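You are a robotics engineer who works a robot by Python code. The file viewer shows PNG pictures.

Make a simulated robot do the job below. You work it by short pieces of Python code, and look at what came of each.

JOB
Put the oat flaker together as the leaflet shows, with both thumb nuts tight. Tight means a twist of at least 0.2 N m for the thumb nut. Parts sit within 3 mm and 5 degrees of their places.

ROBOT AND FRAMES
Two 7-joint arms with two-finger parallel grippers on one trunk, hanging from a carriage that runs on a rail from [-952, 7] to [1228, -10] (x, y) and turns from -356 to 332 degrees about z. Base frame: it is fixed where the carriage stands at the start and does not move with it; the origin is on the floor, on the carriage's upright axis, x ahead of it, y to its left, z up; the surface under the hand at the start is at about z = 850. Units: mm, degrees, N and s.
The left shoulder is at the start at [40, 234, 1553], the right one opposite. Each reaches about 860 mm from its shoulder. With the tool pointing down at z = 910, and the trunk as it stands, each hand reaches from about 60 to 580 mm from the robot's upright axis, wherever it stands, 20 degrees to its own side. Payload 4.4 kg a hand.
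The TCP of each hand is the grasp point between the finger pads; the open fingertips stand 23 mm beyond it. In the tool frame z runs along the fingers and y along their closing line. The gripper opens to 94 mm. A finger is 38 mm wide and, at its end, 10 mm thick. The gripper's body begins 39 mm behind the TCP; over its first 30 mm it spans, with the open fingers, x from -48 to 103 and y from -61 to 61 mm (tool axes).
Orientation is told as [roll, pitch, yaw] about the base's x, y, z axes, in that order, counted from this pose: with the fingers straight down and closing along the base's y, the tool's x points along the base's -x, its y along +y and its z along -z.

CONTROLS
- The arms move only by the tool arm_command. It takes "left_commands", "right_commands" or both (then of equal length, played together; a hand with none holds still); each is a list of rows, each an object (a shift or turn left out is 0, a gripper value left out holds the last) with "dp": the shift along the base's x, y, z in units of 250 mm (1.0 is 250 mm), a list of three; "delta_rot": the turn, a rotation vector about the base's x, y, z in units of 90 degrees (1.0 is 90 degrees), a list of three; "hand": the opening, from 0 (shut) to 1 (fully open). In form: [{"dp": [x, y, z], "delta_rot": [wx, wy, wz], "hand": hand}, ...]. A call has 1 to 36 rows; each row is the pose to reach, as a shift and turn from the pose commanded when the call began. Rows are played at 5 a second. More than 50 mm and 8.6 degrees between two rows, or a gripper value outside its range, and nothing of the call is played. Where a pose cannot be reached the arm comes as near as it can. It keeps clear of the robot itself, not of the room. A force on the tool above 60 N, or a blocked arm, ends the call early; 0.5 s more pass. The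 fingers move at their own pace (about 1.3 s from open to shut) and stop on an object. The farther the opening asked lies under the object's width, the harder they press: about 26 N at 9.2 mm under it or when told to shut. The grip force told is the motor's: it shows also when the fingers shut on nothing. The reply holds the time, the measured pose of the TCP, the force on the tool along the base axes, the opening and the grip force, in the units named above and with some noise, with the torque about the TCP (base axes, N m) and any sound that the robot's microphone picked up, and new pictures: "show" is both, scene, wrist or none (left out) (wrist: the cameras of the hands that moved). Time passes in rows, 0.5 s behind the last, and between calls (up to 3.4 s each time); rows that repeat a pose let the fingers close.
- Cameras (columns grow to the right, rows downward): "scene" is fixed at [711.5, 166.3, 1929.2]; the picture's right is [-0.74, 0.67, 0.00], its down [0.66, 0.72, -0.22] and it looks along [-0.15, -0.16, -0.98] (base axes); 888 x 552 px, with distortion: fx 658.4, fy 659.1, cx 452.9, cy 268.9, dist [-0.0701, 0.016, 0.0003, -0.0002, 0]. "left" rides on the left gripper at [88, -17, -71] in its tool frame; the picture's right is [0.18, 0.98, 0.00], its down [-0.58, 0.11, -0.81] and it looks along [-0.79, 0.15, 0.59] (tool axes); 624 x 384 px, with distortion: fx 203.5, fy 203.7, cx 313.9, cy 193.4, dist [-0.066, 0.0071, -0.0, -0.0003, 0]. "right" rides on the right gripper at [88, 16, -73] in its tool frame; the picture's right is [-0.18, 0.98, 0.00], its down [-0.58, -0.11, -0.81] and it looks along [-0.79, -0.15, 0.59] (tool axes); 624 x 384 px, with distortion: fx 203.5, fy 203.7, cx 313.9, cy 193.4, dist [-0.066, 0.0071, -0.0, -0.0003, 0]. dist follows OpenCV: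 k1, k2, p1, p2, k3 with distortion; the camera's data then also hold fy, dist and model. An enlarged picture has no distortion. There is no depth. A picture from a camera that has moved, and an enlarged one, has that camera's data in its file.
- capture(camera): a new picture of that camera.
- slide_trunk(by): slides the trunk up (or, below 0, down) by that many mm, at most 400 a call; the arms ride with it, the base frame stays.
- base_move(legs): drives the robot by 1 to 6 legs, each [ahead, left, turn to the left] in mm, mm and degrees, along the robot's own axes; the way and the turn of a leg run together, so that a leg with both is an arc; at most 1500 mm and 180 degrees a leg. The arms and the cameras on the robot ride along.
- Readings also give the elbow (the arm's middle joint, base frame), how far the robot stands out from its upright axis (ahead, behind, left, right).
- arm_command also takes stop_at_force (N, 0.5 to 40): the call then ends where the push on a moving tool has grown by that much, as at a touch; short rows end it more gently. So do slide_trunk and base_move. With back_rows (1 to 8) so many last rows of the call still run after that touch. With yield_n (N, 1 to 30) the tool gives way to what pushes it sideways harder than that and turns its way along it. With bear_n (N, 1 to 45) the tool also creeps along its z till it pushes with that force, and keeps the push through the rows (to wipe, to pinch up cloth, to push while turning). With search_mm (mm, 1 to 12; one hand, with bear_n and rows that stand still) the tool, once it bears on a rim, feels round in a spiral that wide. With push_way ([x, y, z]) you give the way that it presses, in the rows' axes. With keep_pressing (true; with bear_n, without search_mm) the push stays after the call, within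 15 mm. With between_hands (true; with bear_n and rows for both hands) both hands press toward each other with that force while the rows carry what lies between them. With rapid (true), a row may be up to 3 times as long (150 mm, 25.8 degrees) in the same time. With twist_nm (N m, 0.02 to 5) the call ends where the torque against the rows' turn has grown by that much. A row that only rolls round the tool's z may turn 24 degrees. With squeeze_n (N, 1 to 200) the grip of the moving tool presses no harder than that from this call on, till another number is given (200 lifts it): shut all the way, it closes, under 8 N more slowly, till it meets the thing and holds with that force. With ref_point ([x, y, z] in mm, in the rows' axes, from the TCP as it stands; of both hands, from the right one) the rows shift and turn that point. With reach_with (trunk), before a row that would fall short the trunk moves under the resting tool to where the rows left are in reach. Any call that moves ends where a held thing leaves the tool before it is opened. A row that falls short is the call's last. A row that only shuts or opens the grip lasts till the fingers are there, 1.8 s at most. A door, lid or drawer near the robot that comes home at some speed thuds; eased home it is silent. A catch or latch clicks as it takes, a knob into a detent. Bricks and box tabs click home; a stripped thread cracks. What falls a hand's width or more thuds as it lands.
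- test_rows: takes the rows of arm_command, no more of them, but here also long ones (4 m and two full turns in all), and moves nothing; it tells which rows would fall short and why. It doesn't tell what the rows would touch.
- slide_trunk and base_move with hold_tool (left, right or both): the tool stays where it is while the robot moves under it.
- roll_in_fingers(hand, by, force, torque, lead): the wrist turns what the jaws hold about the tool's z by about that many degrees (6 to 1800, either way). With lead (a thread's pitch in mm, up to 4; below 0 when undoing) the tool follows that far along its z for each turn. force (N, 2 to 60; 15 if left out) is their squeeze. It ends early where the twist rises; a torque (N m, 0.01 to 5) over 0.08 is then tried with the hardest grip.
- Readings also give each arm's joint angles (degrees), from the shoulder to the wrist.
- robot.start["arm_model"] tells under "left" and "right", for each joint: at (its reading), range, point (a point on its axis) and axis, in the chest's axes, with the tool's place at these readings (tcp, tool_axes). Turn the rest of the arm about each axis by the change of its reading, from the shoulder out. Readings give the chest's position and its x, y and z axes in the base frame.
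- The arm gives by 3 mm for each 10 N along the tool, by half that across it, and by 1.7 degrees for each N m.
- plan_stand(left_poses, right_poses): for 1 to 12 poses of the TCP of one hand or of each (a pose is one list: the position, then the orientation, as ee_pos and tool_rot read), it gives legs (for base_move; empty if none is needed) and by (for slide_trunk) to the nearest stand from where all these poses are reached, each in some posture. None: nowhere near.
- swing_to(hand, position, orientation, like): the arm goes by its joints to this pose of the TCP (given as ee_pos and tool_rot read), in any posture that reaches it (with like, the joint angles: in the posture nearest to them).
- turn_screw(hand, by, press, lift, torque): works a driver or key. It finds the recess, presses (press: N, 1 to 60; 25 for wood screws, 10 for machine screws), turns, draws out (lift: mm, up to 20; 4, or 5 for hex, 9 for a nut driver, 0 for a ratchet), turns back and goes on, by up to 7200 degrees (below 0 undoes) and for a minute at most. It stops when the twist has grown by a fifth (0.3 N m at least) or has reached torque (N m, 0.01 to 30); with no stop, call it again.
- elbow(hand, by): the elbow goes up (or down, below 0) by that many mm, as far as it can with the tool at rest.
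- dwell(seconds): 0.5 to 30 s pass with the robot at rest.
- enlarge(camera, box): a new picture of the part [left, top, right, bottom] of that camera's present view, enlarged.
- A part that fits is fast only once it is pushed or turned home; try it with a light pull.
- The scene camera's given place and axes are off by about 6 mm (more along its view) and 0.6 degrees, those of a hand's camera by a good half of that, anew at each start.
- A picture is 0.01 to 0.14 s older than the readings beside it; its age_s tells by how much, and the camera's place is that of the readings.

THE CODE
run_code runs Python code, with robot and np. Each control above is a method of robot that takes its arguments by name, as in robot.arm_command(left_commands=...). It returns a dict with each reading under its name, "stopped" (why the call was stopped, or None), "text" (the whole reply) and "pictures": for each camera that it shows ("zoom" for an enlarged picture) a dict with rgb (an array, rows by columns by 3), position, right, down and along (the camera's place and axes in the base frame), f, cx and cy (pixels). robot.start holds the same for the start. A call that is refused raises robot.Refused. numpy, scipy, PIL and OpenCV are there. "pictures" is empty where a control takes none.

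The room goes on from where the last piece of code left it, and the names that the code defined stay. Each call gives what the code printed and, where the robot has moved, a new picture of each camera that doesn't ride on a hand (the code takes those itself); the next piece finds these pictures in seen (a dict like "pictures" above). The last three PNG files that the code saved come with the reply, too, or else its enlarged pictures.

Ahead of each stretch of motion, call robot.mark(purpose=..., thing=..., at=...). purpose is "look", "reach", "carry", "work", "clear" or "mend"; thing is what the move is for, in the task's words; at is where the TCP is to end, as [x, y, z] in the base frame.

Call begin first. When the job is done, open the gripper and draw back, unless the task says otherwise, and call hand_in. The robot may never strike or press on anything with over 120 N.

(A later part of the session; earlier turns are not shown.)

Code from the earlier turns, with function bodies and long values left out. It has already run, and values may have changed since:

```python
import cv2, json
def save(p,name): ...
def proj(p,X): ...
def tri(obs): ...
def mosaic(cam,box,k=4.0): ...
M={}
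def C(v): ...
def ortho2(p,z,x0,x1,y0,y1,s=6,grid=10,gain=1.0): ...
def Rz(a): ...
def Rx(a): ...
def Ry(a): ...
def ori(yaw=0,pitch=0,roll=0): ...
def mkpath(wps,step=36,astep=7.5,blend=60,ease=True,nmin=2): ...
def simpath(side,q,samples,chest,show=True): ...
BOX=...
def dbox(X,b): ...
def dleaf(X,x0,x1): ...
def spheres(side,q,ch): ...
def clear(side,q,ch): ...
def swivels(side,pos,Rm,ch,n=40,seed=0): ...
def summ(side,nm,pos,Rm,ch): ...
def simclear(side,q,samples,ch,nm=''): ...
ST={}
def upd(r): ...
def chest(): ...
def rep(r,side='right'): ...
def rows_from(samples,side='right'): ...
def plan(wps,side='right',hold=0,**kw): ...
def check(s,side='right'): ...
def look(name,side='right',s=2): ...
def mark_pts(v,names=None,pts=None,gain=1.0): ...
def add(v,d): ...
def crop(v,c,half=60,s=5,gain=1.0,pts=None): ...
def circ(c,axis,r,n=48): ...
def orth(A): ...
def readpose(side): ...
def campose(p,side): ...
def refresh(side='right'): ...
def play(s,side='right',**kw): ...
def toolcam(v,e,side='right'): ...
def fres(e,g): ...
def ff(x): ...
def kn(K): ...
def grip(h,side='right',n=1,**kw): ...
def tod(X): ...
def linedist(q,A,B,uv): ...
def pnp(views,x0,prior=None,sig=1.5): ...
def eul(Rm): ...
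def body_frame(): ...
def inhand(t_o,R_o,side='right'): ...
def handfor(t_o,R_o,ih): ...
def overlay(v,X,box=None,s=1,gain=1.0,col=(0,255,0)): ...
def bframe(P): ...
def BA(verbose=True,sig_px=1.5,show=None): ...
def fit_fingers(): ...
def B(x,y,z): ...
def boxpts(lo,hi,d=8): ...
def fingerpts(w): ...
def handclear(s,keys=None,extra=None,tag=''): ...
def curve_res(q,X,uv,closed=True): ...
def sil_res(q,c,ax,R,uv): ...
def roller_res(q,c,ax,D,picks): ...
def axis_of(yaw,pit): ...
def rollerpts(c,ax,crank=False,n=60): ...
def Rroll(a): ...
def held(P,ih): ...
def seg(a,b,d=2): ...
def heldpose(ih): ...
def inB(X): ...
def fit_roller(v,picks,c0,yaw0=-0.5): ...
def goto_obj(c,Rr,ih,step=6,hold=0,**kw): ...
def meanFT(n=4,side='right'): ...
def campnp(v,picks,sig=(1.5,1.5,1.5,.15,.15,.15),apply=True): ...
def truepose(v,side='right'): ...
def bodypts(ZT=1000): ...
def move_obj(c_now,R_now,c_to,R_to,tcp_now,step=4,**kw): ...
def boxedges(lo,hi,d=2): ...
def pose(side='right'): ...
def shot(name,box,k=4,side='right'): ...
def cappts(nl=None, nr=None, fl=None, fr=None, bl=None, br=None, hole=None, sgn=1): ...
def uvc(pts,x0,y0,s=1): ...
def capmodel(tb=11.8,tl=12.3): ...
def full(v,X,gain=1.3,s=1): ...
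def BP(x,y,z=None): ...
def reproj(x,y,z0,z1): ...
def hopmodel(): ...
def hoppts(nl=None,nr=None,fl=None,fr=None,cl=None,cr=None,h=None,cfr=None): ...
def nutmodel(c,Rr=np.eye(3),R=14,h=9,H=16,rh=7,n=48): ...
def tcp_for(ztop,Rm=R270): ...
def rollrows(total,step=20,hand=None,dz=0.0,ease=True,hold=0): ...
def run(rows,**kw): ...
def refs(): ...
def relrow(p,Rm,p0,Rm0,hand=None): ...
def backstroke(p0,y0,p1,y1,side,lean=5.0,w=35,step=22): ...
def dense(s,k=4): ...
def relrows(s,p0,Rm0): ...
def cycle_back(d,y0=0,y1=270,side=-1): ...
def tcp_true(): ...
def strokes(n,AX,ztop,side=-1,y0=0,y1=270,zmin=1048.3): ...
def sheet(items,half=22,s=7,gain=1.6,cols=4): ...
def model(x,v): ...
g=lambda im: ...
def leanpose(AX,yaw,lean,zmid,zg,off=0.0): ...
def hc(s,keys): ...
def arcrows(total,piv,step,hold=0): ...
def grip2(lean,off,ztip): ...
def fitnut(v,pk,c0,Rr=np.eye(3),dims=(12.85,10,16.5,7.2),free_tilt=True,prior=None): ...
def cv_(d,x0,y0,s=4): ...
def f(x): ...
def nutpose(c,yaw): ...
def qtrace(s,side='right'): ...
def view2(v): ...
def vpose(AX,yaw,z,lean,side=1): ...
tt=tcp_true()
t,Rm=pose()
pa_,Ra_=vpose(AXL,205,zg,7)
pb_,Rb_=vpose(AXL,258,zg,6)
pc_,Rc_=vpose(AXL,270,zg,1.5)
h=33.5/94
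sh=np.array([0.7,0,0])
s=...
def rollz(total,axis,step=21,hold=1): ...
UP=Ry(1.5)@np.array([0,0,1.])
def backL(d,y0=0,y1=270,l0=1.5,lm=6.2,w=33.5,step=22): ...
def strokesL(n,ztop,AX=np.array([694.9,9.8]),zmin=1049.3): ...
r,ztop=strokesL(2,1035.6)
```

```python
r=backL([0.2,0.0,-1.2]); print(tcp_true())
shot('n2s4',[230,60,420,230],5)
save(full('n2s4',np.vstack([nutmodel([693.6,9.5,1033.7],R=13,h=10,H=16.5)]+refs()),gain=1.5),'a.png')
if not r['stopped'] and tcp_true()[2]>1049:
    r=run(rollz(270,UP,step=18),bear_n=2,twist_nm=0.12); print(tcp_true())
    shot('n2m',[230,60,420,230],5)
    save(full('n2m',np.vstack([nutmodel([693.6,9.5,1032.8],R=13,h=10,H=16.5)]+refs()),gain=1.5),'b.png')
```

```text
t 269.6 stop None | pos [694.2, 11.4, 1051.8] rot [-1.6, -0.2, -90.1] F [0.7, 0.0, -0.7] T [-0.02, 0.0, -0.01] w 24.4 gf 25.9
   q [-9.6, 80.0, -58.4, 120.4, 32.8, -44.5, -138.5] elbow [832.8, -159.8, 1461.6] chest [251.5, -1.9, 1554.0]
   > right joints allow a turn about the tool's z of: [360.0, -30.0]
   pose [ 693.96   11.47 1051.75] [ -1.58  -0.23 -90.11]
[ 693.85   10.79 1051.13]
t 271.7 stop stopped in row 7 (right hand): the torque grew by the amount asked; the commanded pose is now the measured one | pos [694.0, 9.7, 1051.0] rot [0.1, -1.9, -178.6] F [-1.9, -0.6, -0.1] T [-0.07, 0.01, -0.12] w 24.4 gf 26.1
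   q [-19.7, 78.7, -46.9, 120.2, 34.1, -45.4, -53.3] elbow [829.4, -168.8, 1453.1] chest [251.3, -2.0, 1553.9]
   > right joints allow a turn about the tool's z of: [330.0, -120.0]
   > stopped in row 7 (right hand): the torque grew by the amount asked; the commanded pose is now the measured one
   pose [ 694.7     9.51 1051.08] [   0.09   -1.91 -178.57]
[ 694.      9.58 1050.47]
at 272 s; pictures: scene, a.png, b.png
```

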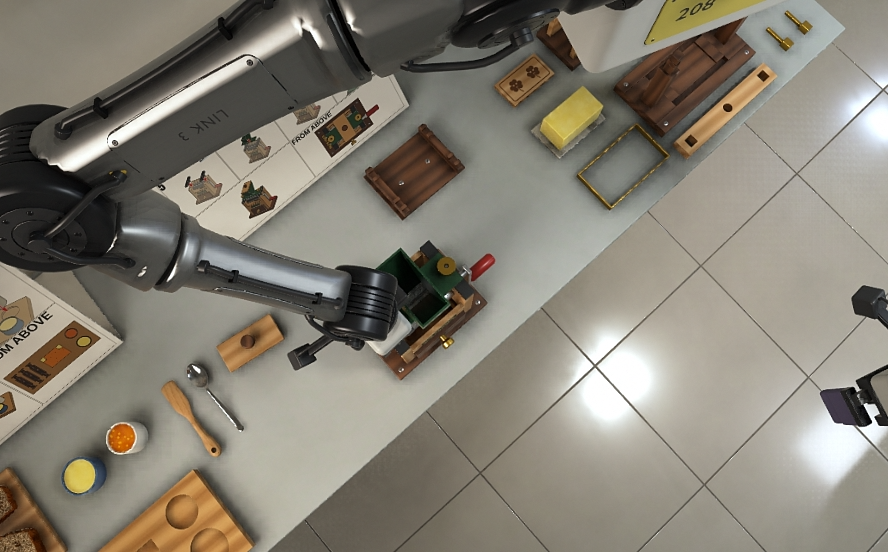

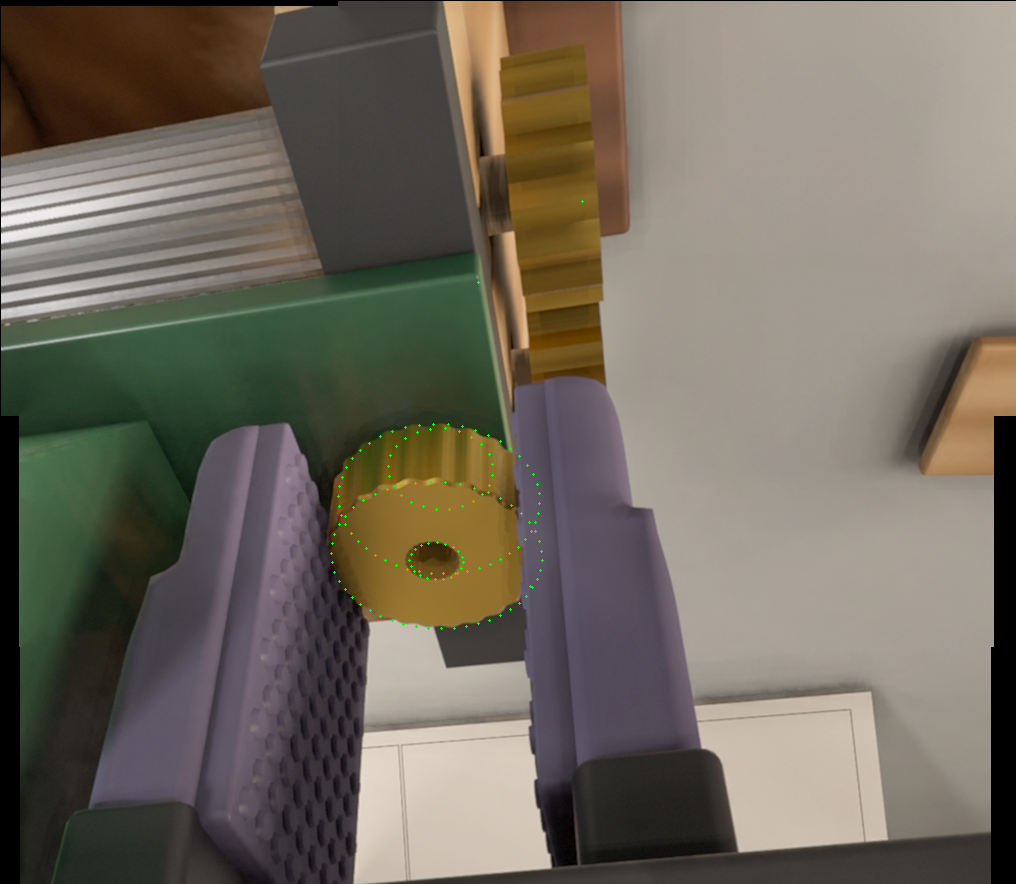

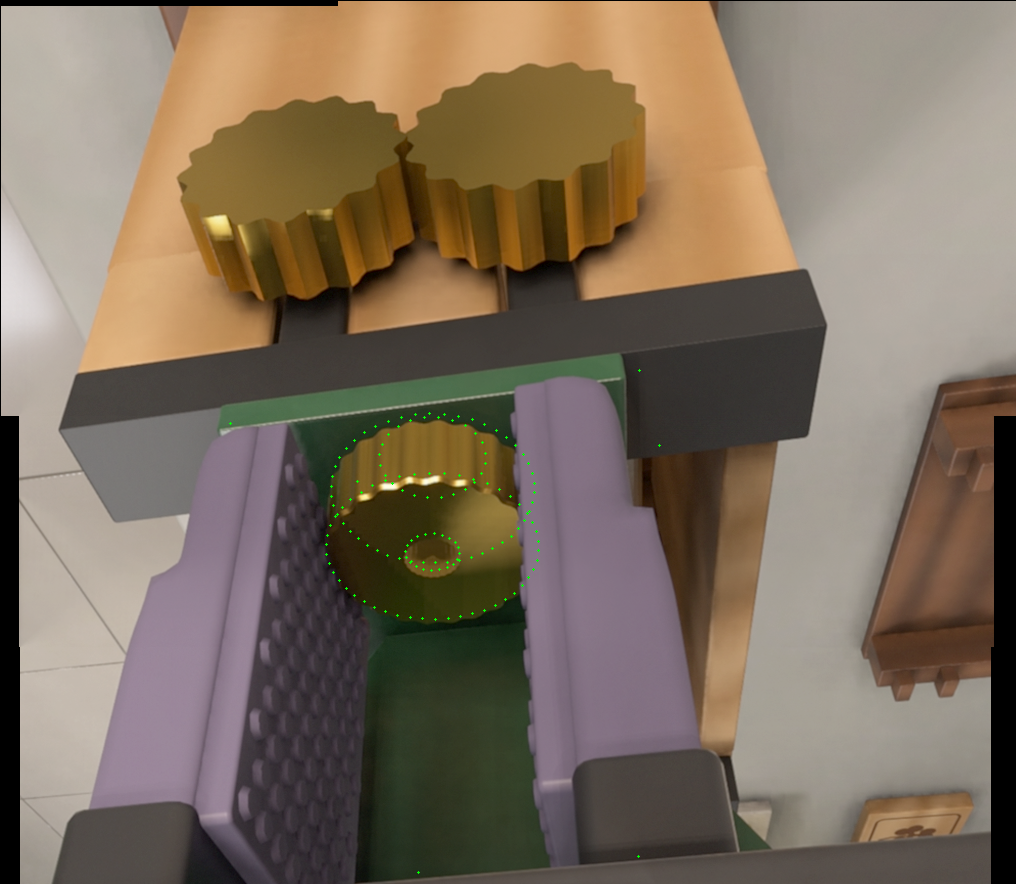

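```python
tt=tcp_true(); t,Rm=pose(); AXt=np.array([693.7,9.7]); h=34/94
pm,Rmid=leanpose(AXt,188,8,1031.0,16.3); pe,Re=leanpose(AXt,197,12,1028.2,16.3)
s=[(tt,Rm,h)]+mkpath([(tt,Rm,h),(pm,Rmid,h),(pe,Re,h)],step=30,astep=6,ease=False)+[(pe,Re,0.0)]
BOX['flange']=([564.4,-17,1011],[703.6,37,1015.8])
hc([(p,R_,max(h_,25/94)) for p,R_,h_ in s],['hopper','flange'])
hc([leanpose(AXt,y,12,1028.2,16.3)+(25/94,) for y in range(197,150,-6)],['hopper','flange'])
r=run(relrows(s,tt,Rm)); print(tcp_true(),pe)
pa=shot('n2x',[260,115,390,230],6)
save(cv2.resize(g(pa['rgb']),None,fx=1.6,fy=1.6,interpolation=cv2.INTER_CUBIC),'a.png')
```

```text
hopper 7hoppe 7hoppe 7hoppe 6hoppe 5hoppe 5hoppe
flange 11flang 9flang 7flang 4flang 2flang 2flang
hopper 5hoppe 9hoppe 13hoppe 15hoppe 12hoppe 7hoppe 3hoppe 2hoppe
flange 2flang 3flang 3flang 3flang 3flang 3flang 2flang 2flang
t 274.3 stop None | pos [697.6, 11.0, 1044.6] rot [-0.2, -11.8, -162.9] F [1.3, -1.2, -0.4] T [0.0, 0.02, 0.05] w 25.1 gf 26.1
   q [-13.5, 79.3, -51.1, 115.1, 55.2, -40.8, -85.7] elbow [827.7, -159.2, 1458.7] chest [251.5, -2.0, 1554.0]
   > right joints allow a turn about the tool's z of: [350.0, -90.0]
   pose [ 698.45   10.71 1045.15] [  -0.22  -11.85 -162.92]
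[ 697.66   10.56 1044.67] [ 696.94   10.69 1044.14]
at 274 s; pictures: scene, a.png
```

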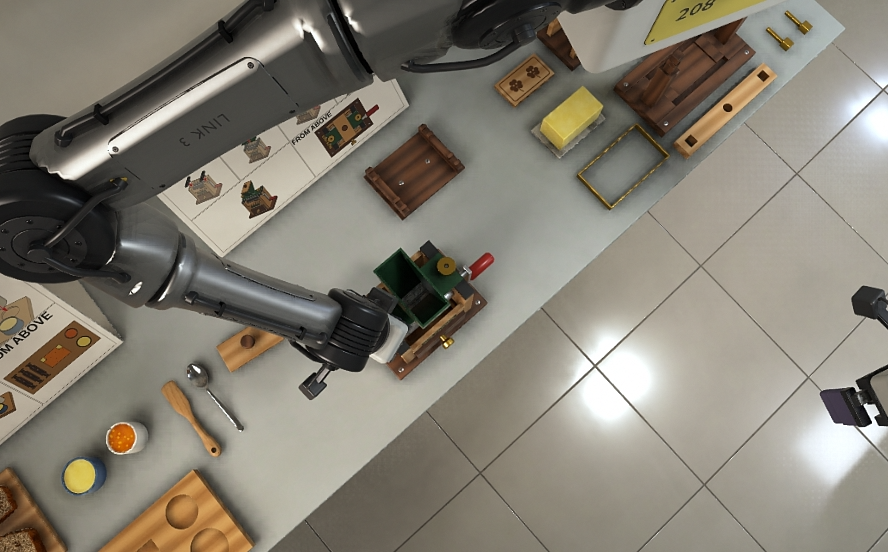

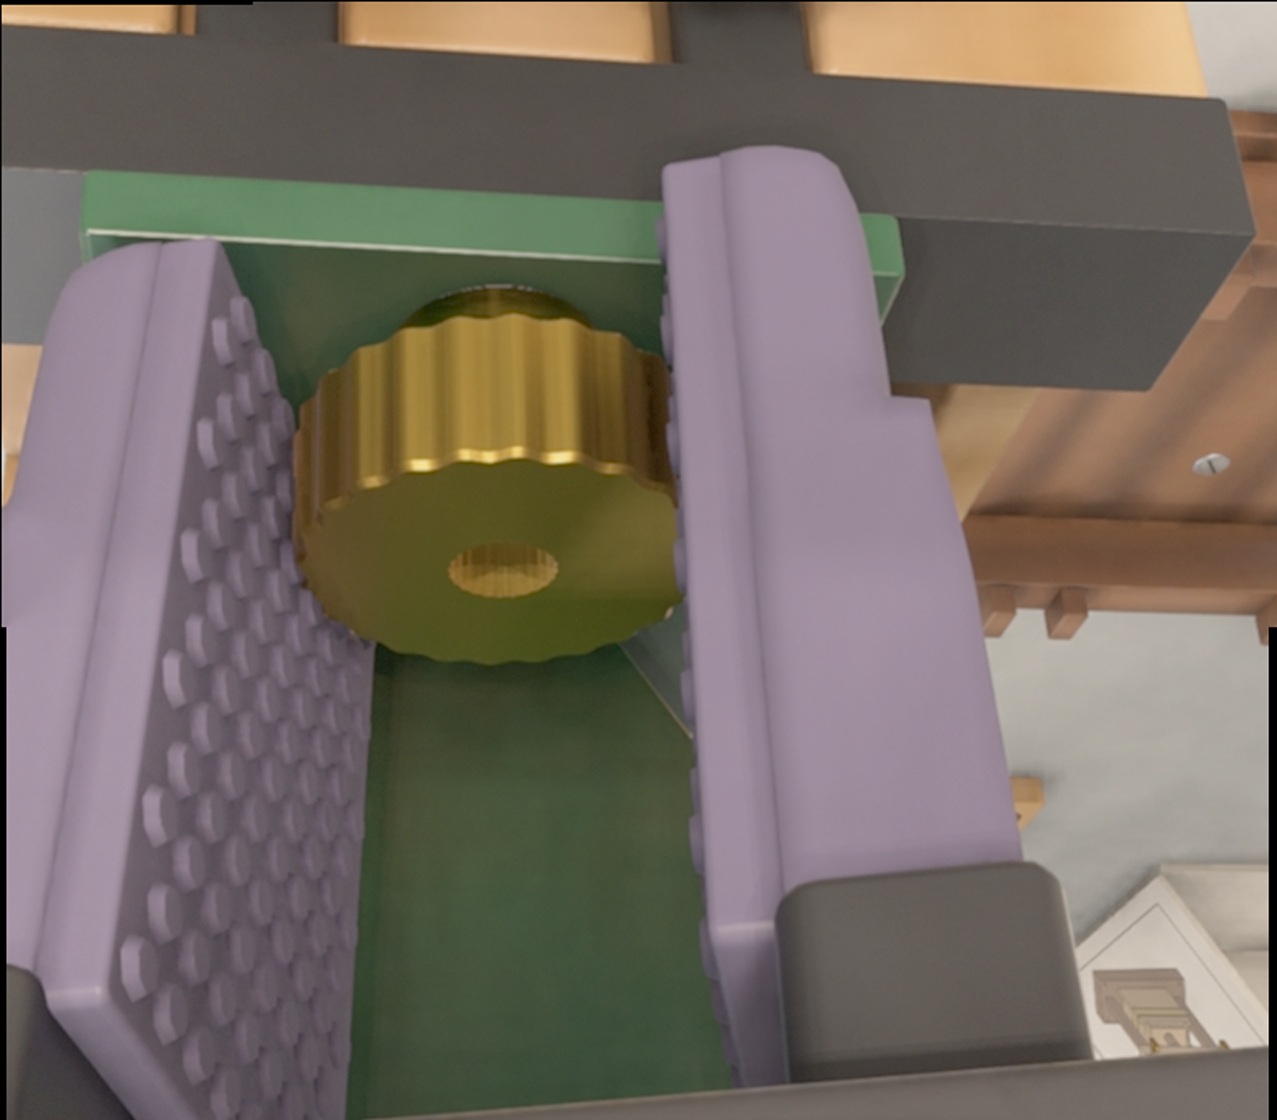

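```python
piv=np.array([-3.9,-1.1])
r=run(arcrows(40,piv,2.2),twist_nm=0.33)
pb=shot('n2y',[260,115,390,230],6)
save(cv2.resize(np.hstack([g(pa['rgb'][150:450,150:470]),g(pb['rgb'][150:450,150:470])]),None,fx=2.6,fy=2.6,interpolation=cv2.INTER_CUBIC),'a.png')
```

```text
t 280.4 stop stopped in row 17 (right hand): the torque grew by the amount asked; the commanded pose is now the measured one | pos [697.8, 9.7, 1045.0] rot [-0.3, -11.7, 164.7] F [0.4, 0.7, 0.0] T [0.05, -0.05, -0.13] w 24.5 gf 26.4
   q [-20.5, 80.5, -47.1, 115.7, 48.2, -32.0, -49.1] elbow [826.5, -169.5, 1466.9] chest [251.5, -1.9, 1554.0]
   > right joints allow a turn about the tool's z of: [320.0, -130.0]
   > stopped in row 17 (right hand): the torque grew by the amount asked; the commanded pose is now the measured one
   pose [ 697.69    8.67 1045.75] [ -0.33 -11.76 164.81]
at 281 s; pictures: scene, a.png
```

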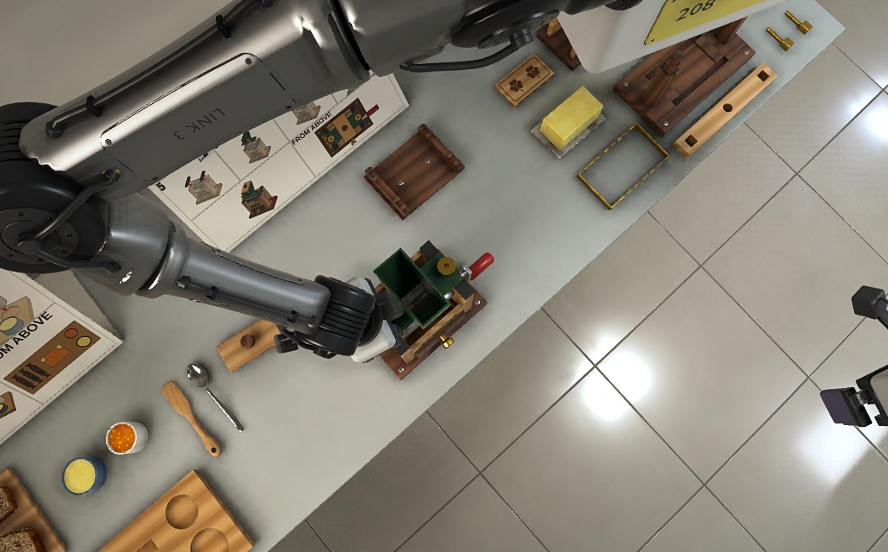

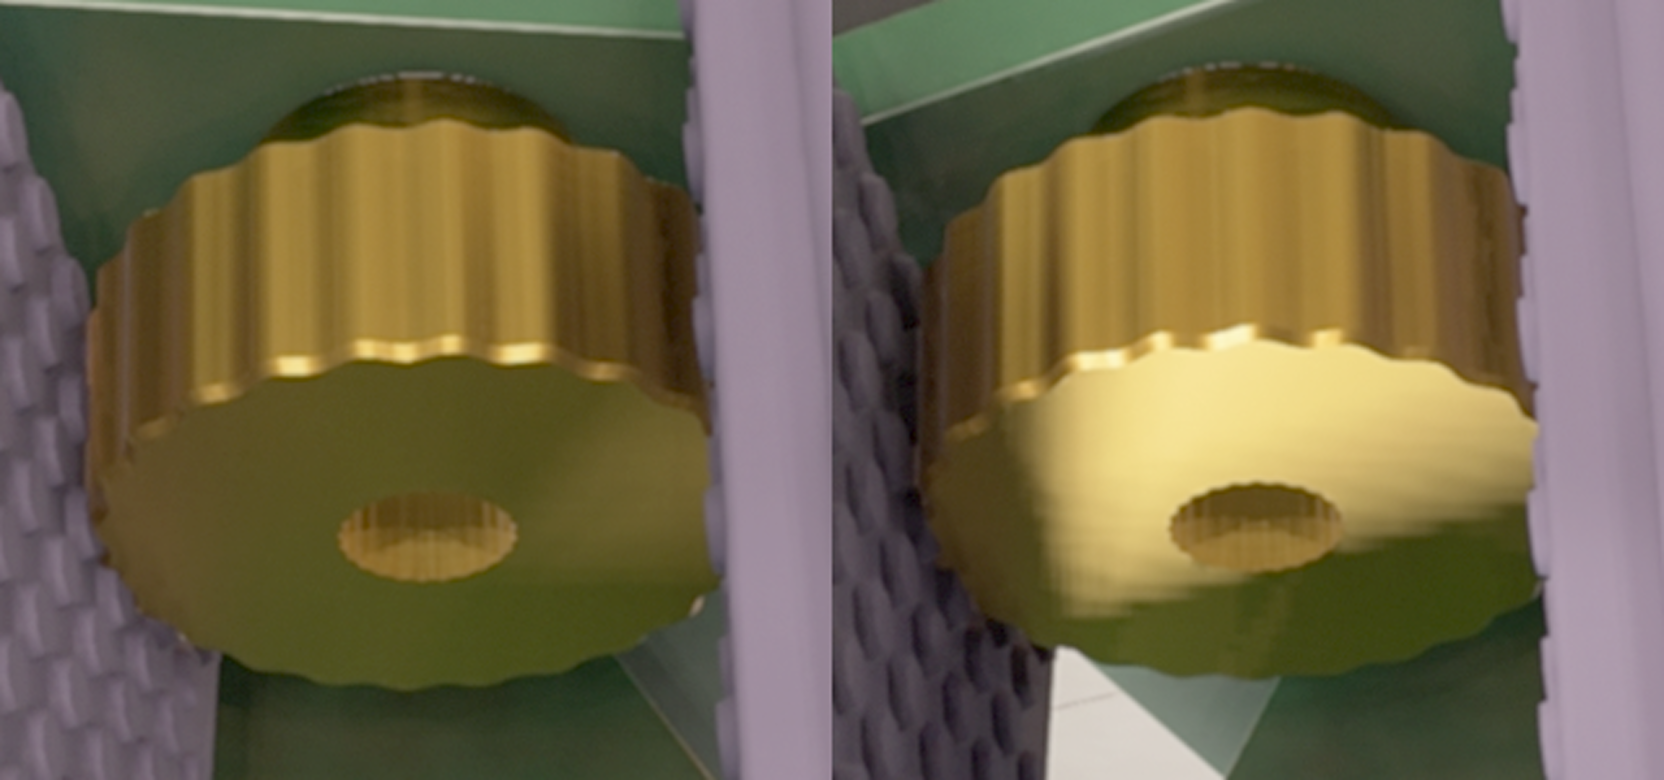

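```python
print([(k,v['cam'],v['rgb'].shape[:2]) for k,v in M.items() if v['cam']=='scene'])
LID=np.array([872,-140,860.])
for k,v in M.items():
    q=C(k)
    if (LID-q['position'])@q['along']>0:
        uv=proj(q,LID)[0]; hh,ww=v['rgb'].shape[:2]
        if 0<uv[0]<ww and 0<uv[1]<hh: print(k,uv.round(),round(np.linalg.norm(LID-q['position'])),round(v['f']),q['position'].round())
M['s_lid']=mosaic('scene',[205,295,310,385],6)
save(ortho2(C('s_lid'),861,810,935,-185,-95,s=10,grid=10,gain=1.2),'a.png')
```

```text
[('s0', 'scene', (1458, 1383)), ('s0w', 'scene', (746, 1001)), ('s0g', 'scene', (908, 902)), ('s0b', 'scene', (1694, 1702)), ('s1', 'scene', (570, 895)), ('s4', 'scene', (564, 901)), ('s5', 'scene', (1005, 1008)), ('s6', 'scene', (780, 895)), ('s8', 'scene', (960, 936)), ('s12', 'scene', (719, 892)), ('s15', 'scene', (719, 892)), ('s17', 'scene', (839, 965)), ('s18', 'scene', (839, 965)), ('s19', 'scene', (839, 965)), ('s20', 'scene', (930, 1085)), ('s23', 'scene', (900, 893)), ('s24', 'scene', (900, 893)), ('s26', 'scene', (779, 891)), ('s27', 'scene', (779, 891)), ('s27h', 'scene', (1004, 1230)), ('s29', 'scene', (960, 995)), ('s30', 'scene', (960, 995)), ('s31', 'scene', (960, 995)), ('s_now', 'scene', (960, 995)), ('s_hop', 'scene', (960, 995)), ('s_h2', 'scene', (960, 995))]
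s0 [210. 980.] 1123 2634 [ 707.  163. 1929.]
l0 [777. 974.] 678 1018 [ 380.   61. 1281.]
r0 [264. 766.] 661 814 [ 417. -360. 1286.]
s0w [535. 708.] 1123 1317 [ 707.  163. 1929.]
r0w [774. 535.] 661 610 [ 417. -360. 1286.]
l0w [820. 264.] 678 610 [ 380.   61. 1281.]
l0f [324. 259.] 678 712 [ 380.   61. 1281.]
s0b [  65. 1437.] 1123 3950 [ 707.  163. 1929.]
s27h [314. 287.] 1123 3950 [ 707.  163. 1929.]
n1l [660. 813.] 499 712 [ 488.   38. 1123.]
n1n [386. 797.] 497 916 [ 485.   30. 1123.]
n1p [382. 791.] 497 916 [ 486.   29. 1122.]
n1s [265. 677.] 472 712 [ 495.  -33. 1122.]
n1y [ 49. 391.] 495 1221 [ 469.   27. 1095.]
n1z2 [103. 397.] 497 1221 [ 471.   33. 1095.]
n1done [254. 419.] 515 1018 [ 465.   32. 1125.]
n2l [151. 613.] 409 1018 [ 607.   27. 1123.]
at 281 s; pictures: a.png
```

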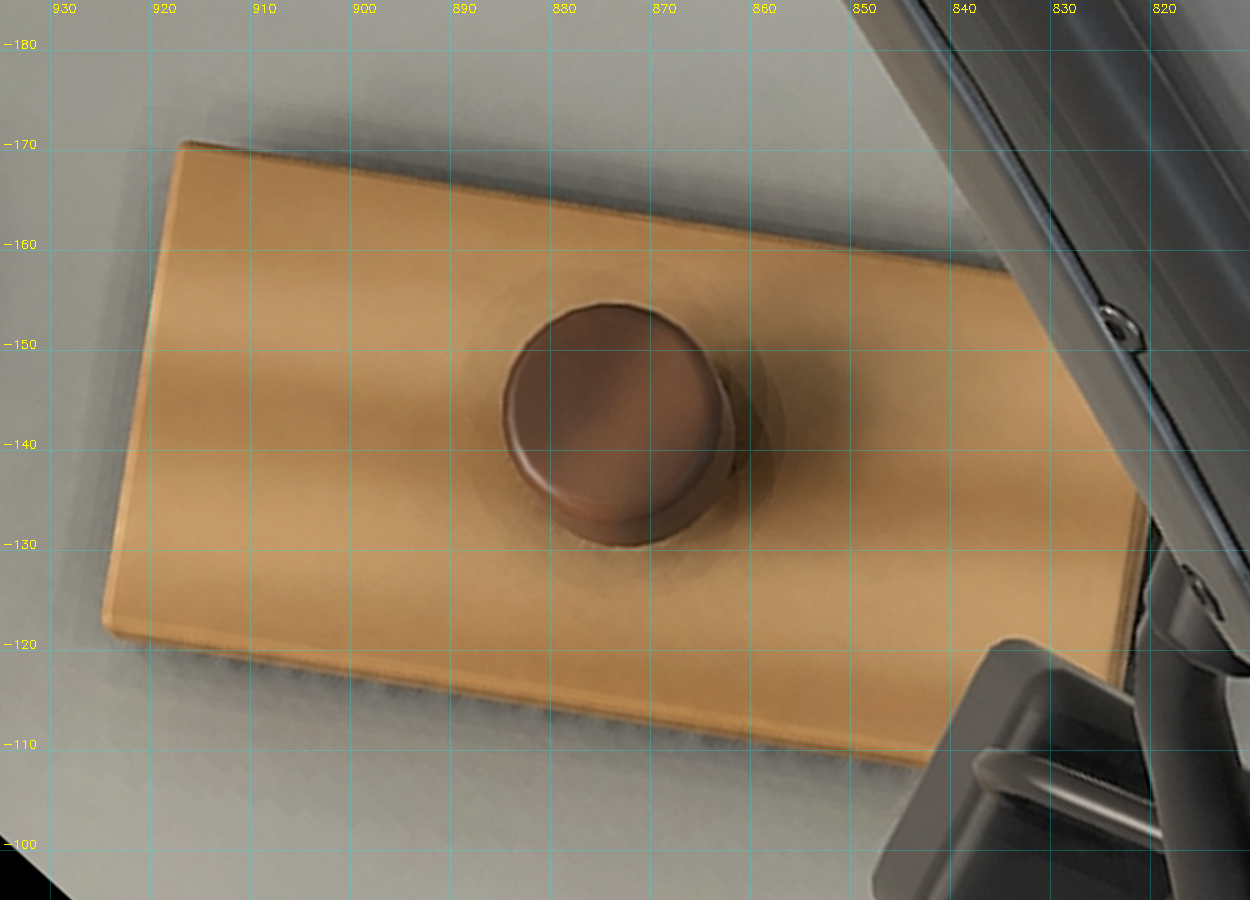

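```python
save(crop('n1s',(272,668),half=90,s=6,gain=1.2),'a.png')
save(crop('s27h',(314,287),half=230,s=2,gain=1.1),'b.png')
```

```text
at 281 s; pictures: a.png, b.png
```

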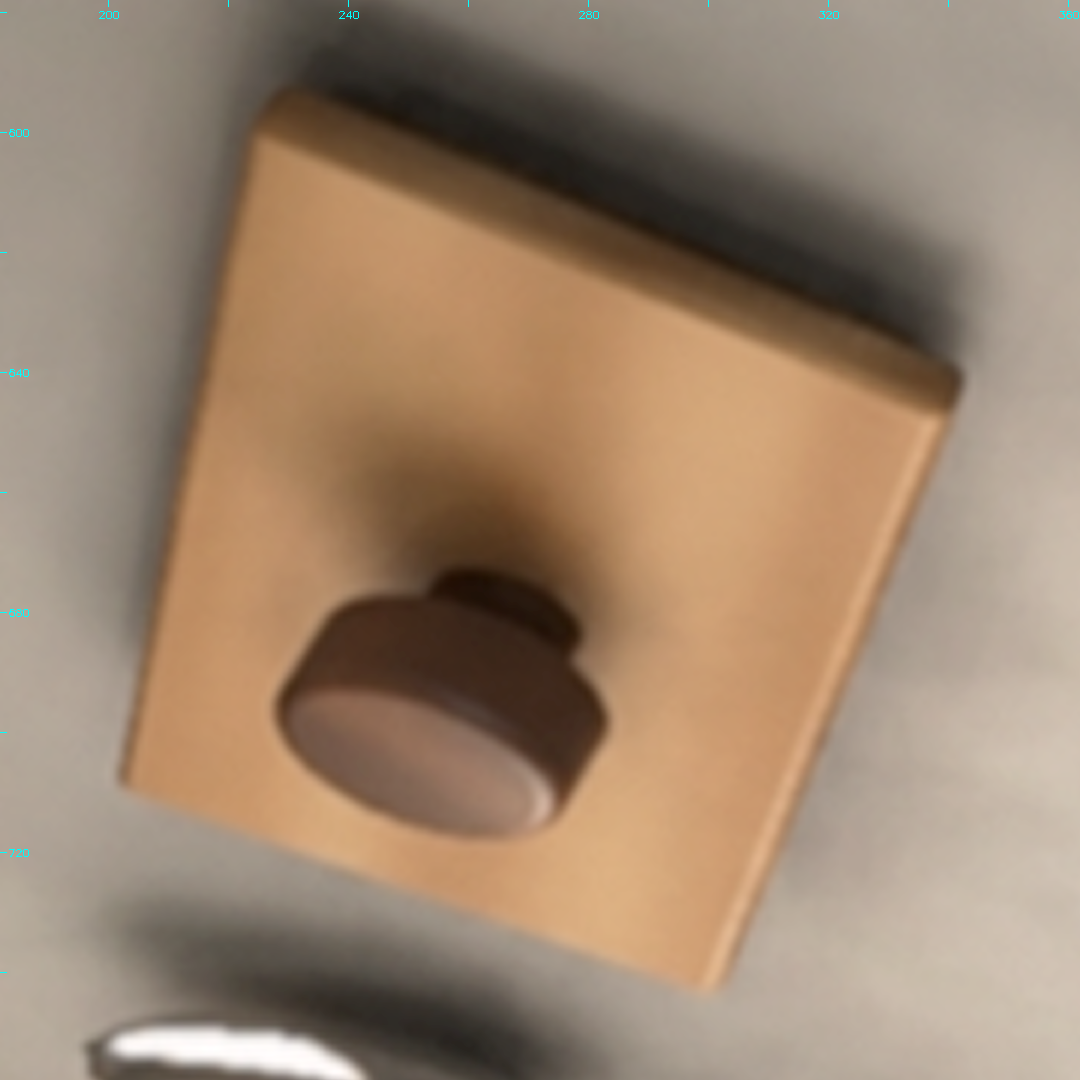

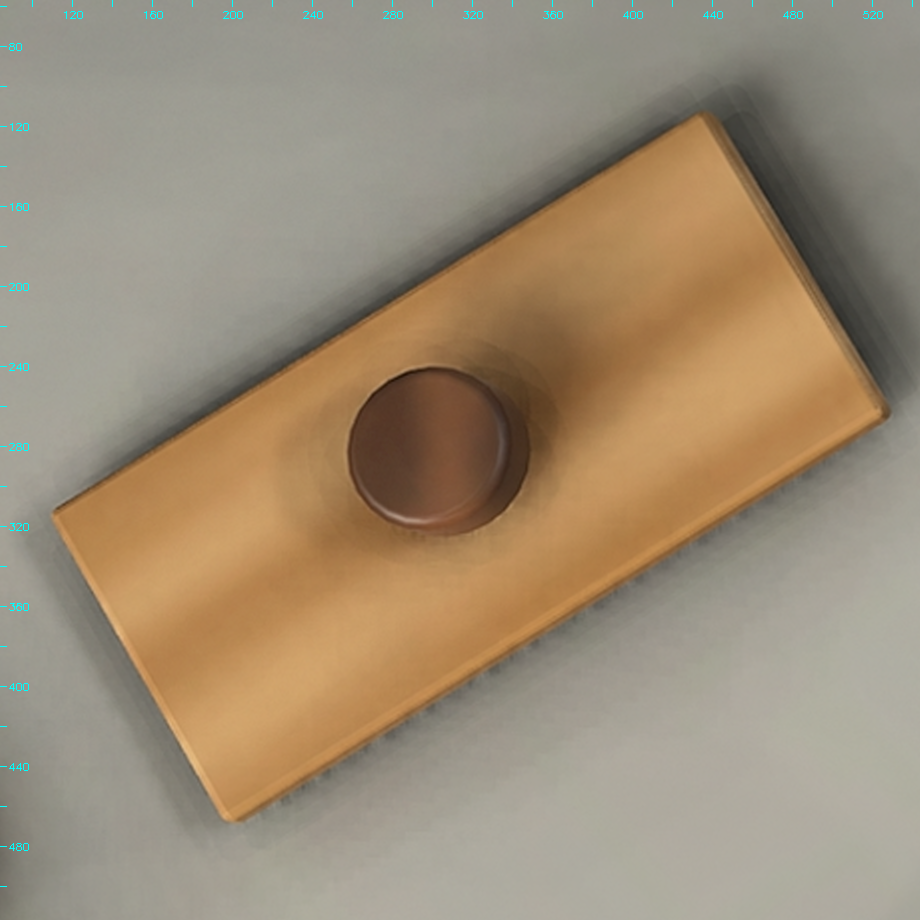

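```python
campnp('n1s',{'scrA':(669.3,92.5),'scrB':(959,304.6),'nut2':(472.5,320)})
pk=dict(a=((224,600.8),(435.5,112.5)),b=((340.3,646.7),(524.5,260.5)),c=((301.7,744),(197.5,465.5)),d=((201.7,709),(110,313.5)),k=((251.7,705),(298.5,280.5)))
LP={}
for k,(u,v) in pk.items():
    o=tri([(C('n1s'),u),(C('s27h'),v)]); LP[k]=o[0]; print(k,o)
cen=np.mean([LP[k] for k in 'abcd'],0); ax=(LP['c']+LP['d']-LP['a']-LP['b'])/2; ay=(LP['b']+LP['c']-LP['a']-LP['d'])/2
print(cen,np.linalg.norm(ax),np.linalg.norm(ay),np.degrees(np.arctan2(ax[1],ax[0])),np.degrees(np.arctan2(ay[1],ay[0])))
q=C('n1s')
def zat(uv,xy): 
    zs=np.linspace(845,900,551); e=np.linalg.norm(proj(q,np.c_[np.tile(xy,(551,1)),zs])-uv,axis=1); return zs[e.argmin()],e.min()
print('plate bottom',zat((343,640),LP['b'][:2]),'head bottom',zat((260,690.5),LP['k'][:2]))
```

```text
n1s shift world [-0.76 -0.01 -0.2 ] rot [-0.    0.03 -0.  ] res [0.4, -0.6, -0.5, 0.1, 0.1, 0.4] sd [0.69 0.79 0.79 0.14 0.13 0.13]
a (array([ 817.7 , -154.57,  862.05]), array([0., 0.]))
b (array([ 825.27, -106.77,  860.71]), array([0.5, 0.5]))
c (array([ 924.37, -122.44,  861.12]), array([0.4, 0.4]))
d (array([ 916.95, -170.88,  860.69]), array([0., 0.]))
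k (array([ 871.04, -138.69,  878.76]), array([0., 0.]))
[ 871.07 -138.67  861.14] 100.45839482922926 48.69962570004454 -9.157293085612835 81.14083033455138
plate bottom (np.float64(855.9), np.float64(0.24329923341349038)) head bottom (np.float64(868.8), np.float64(0.45792768445778936))
at 281 s; pictures: none, as the robot has not moved
```

```python
BOX['nutL']=([680.5,-3.5,1015],[706.8,22.8,1033]); BOX['lid']=([817,-171,851],[925,-106,861.2]); BOX['knob']=([860,-150,861],[882,-127.5,879])
t,Rm=pose()
t1=t-Rm[:,2]*28
sA=[(t,Rm,36/94)]+mkpath([(t,Rm,36/94),(t1,Rm,38/94)],step=14,ease=False)
gl=np.array([871.05,-138.7,887.3]); Rl=ori(170.9)
wpsL=[(np.array([775,-30,1072.]),ori(168,-2),0.44),(np.array([866,-132,985.]),ori(170.5),0.45),(gl+[0,0,32],Rl,0.45)]
sB=mkpath([(t1,Rm,38/94)]+wpsL,step=36,astep=7.5,blend=60)
handclear(sA+sB); check(sA+sB+[(gl,Rl,0.45)]); qtrace(sA+sB+[(gl,Rl,0.45)])
```

```text
2nutL 2nutL 8nutL 15hoppe 19nutL 23nutL 45nutL 67gears 79gears 100gears 102knob 80knob 51knob 28knob 19knob
16 rows; every row is in reach
  sim err 0.0 q [ -16.   62.  -54.   58.  105.  -16. -131.] elb [ 777. -178. 1360.] clr 83 hopper
[-21, 81, -47, 116, 48, -32, -49] 0.0; [-21, 82, -47, 117, 48, -31, -48] 0.0; [-21, 84, -47, 118, 48, -31, -47] 0.0; [-22, 86, -47, 120, 48, -30, -46] 0.0; [-22, 87, -47, 119, 48, -30, -46] 0.0; [-23, 89, -47, 117, 45, -28, -45] 0.0; [-24, 90, -48, 114, 43, -27, -45] 0.0; [-25, 90, -49, 110, 42, -24, -46] 0.0; [-26, 89, -50, 104, 44, -20, -50] 0.0; [-26, 86, -52, 98, 49, -16, -58] 0.0; [-25, 84, -55, 91, 58, -13, -70] 0.0; [-21, 81, -59, 84, 74, -10, -87] 0.0; [-17, 76, -62, 76, 89, -10, -105] 0.0; [-17, 71, -60, 70, 97, -12, -116] 0.0; [-17, 69, -59, 67, 99, -13, -120] 0.0; [-16, 62, -54, 58, 105, -16, -131] 0.0;
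at 281 s; pictures: scene
```

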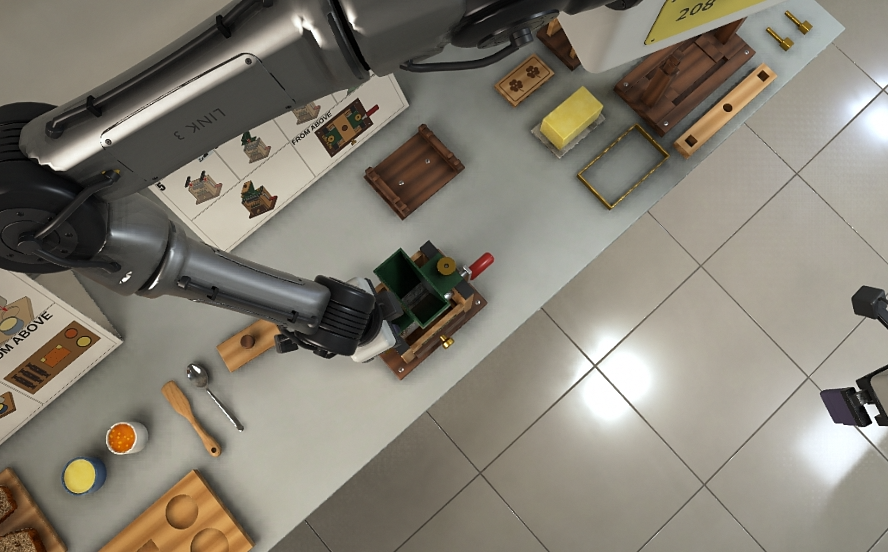

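```python
robot.mark(purpose='clear',thing='second thumb nut',at=t1.tolist())
r=play(sA)
p=shot('n2done',[230,90,420,240],5)
robot.mark(purpose='reach',thing='lid',at=gl.tolist())
r=play(plan(wpsL,step=34,astep=7.5,blend=60))
p=shot('lida',[170,0,480,270],3.5)
def lidmodel(c,Rr):
    P=[]
    for z,a,b in((0,50,24),(-5,50,24)):
        cs=np.array([[-a,-b,z],[a,-b,z],[a,b,z],[-a,b,z],[-a,-b,z]],float)
        for i in range(4): P+=list(cs[i]+(cs[i+1]-cs[i])*np.linspace(0,1,20)[:,None])
    P=np.vstack([P,circ([0,0,17.7],[0,0,1],11,32),circ([0,0,7.7],[0,0,1],11,32)])
    return np.array(c)+P@Rr.T
save(g(M['n2done']['rgb']),'a.png')
save(full('lida',lidmodel(cen,Rz(-9.1))),'b.png')
```

```text
t 284.0 stop None | pos [704.8, 7.4, 1071.0] rot [-0.3, -11.7, 164.8] F [-0.3, 0.6, 0.5] T [0.0, 0.03, 0.01] w 37.8 gf 0.1
   q [-21.4, 85.8, -46.8, 119.3, 48.9, -30.1, -46.7] elbow [840.6, -158.1, 1498.0] chest [251.4, -2.0, 1554.0]
   > right joints allow a turn about the tool's z of: [320.0, -120.0]
   by camera [ 705.16    7.56 1072.03] [ -0.3  -11.7  164.83] | off goal [ 2.    0.55 -1.13] [-0.05 -0.05  0.03] | read-cam [-0.36 -0.16 -1.03]
t 287.2 stop None | pos [869.4, -137.9, 920.4] rot [0.2, -0.2, 171.0] F [0.3, 0.3, 0.5] T [0.02, -0.01, -0.03] w 42.3 gf 0.1
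   q [-17.2, 69.4, -58.2, 68.2, 97.5, -13.1, -118.4] elbow [800.7, -178.4, 1399.9] chest [251.5, -2.0, 1554.0]
   > right joints allow a turn about the tool's z of: [340.0, -50.0]
   by camera [ 869.89 -138.13  920.67] [  0.2   -0.21 170.96] | off goal [-1.16  0.57  1.37] [-0.16  0.24  0.06] | read-cam [-0.49  0.23 -0.27]
at 287 s; pictures: scene, a.png, b.png
```

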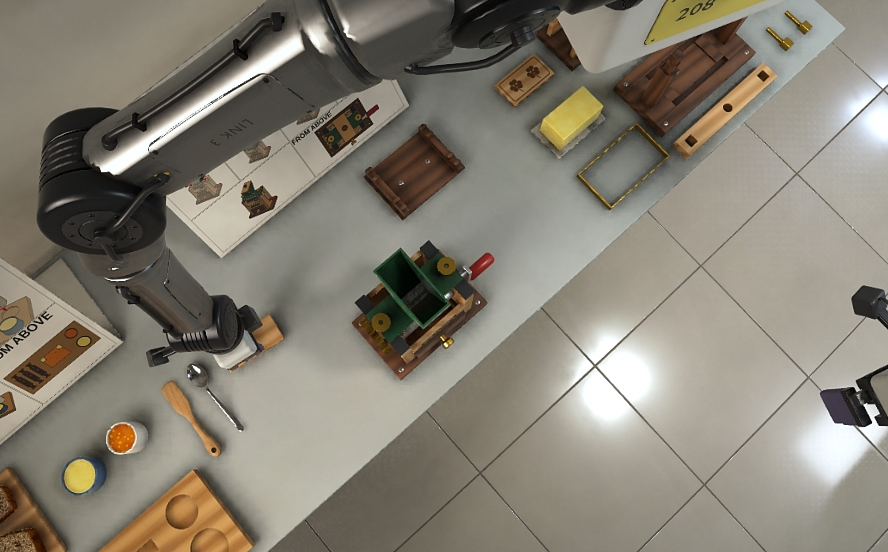

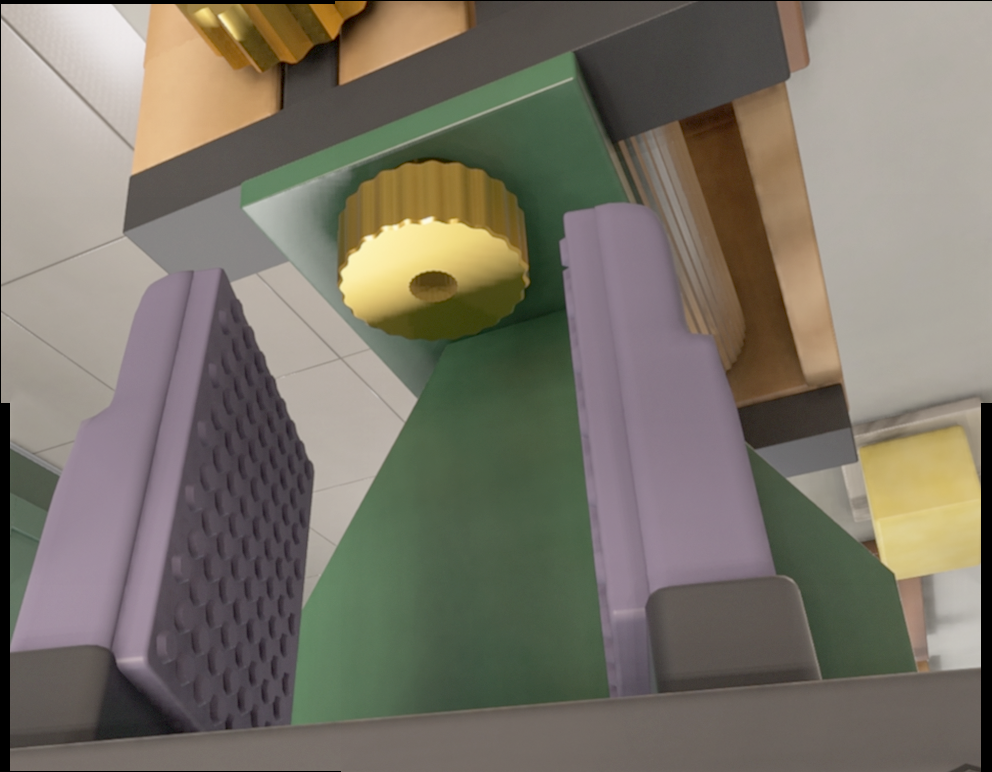

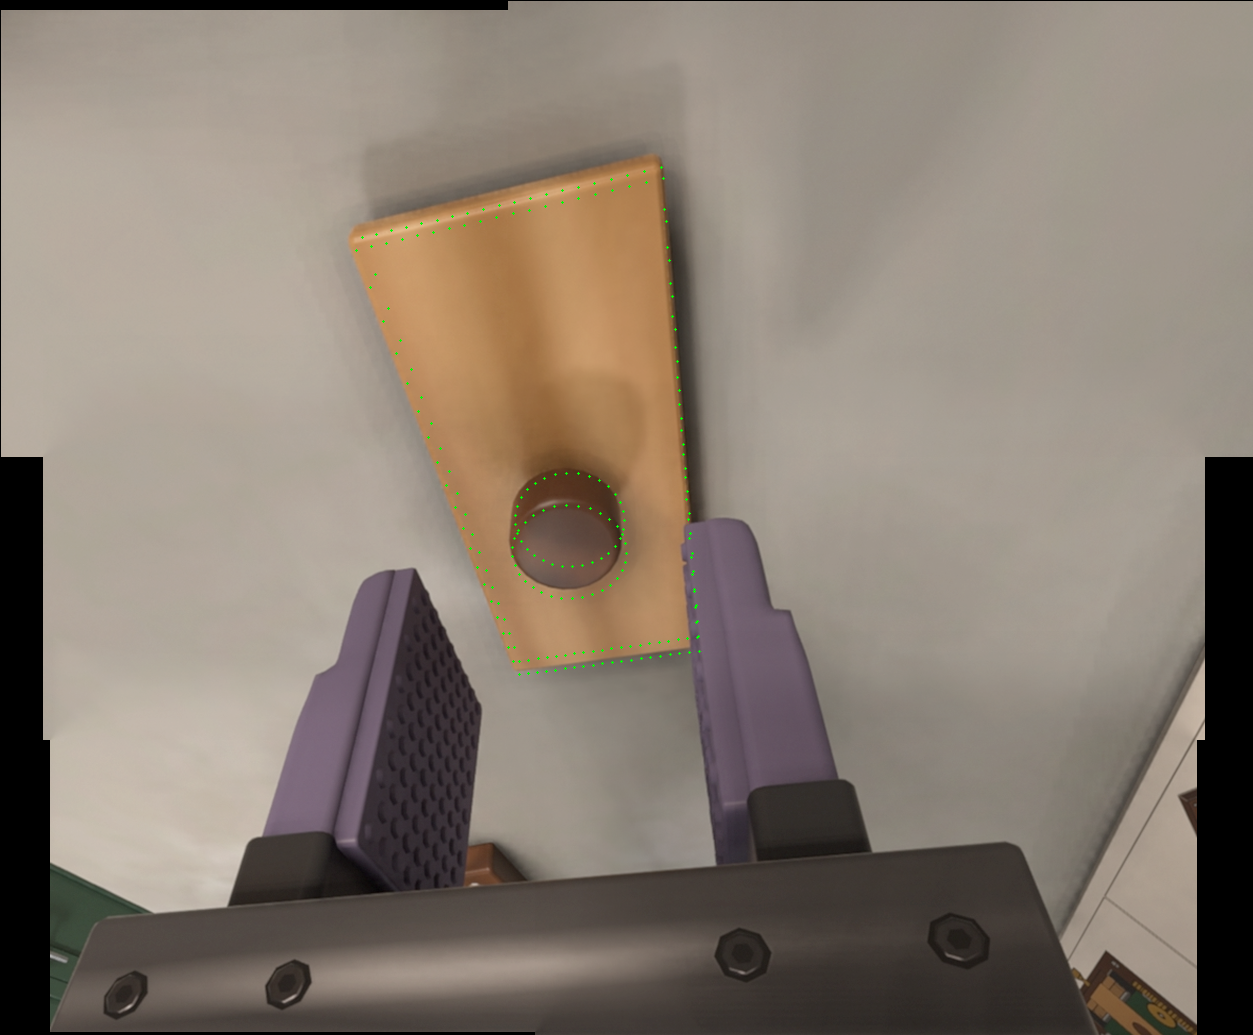

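```python
M['s_h3']=mosaic('scene',[345,215,510,375],6)
save(ortho2(C('s_h3'),1085.7,553,713,-50,70,s=9,grid=10,gain=1.5),'a.png')
gl2=np.array([871.4,-138.4,888.0])
s=plan([(gl2,Rl,0.38)],step=9)+[(gl2,Rl,0.0)]
r=play(s)
p=shot('lidg',[170,0,480,270],3.5)
save(full('lidg',lidmodel(cen+[0.8,0,0],Rz(-9.1))),'b.png')
```

```text
t 289.5 stop None | pos [871.8, -140.5, 888.6] rot [-0.2, 0.1, 170.9] F [0.0, -0.4, -0.2] T [0.01, 0.01, -0.01] w 20.3 gf 26.2
   q [-17.3, 62.2, -52.5, 58.6, 103.4, -16.5, -130.8] elbow [776.3, -180.5, 1361.5] chest [251.5, -1.9, 1554.0]
   > right joints allow a turn about the tool's z of: [340.0, -40.0]
   by camera [ 872.08 -140.29  888.67] [ -0.17   0.   170.94] | off goal [ 0.68 -1.89  0.67] [ 0.16 -0.03  0.04] | read-cam [-0.28 -0.21 -0.07]
at 290 s; pictures: scene, a.png, b.png
```

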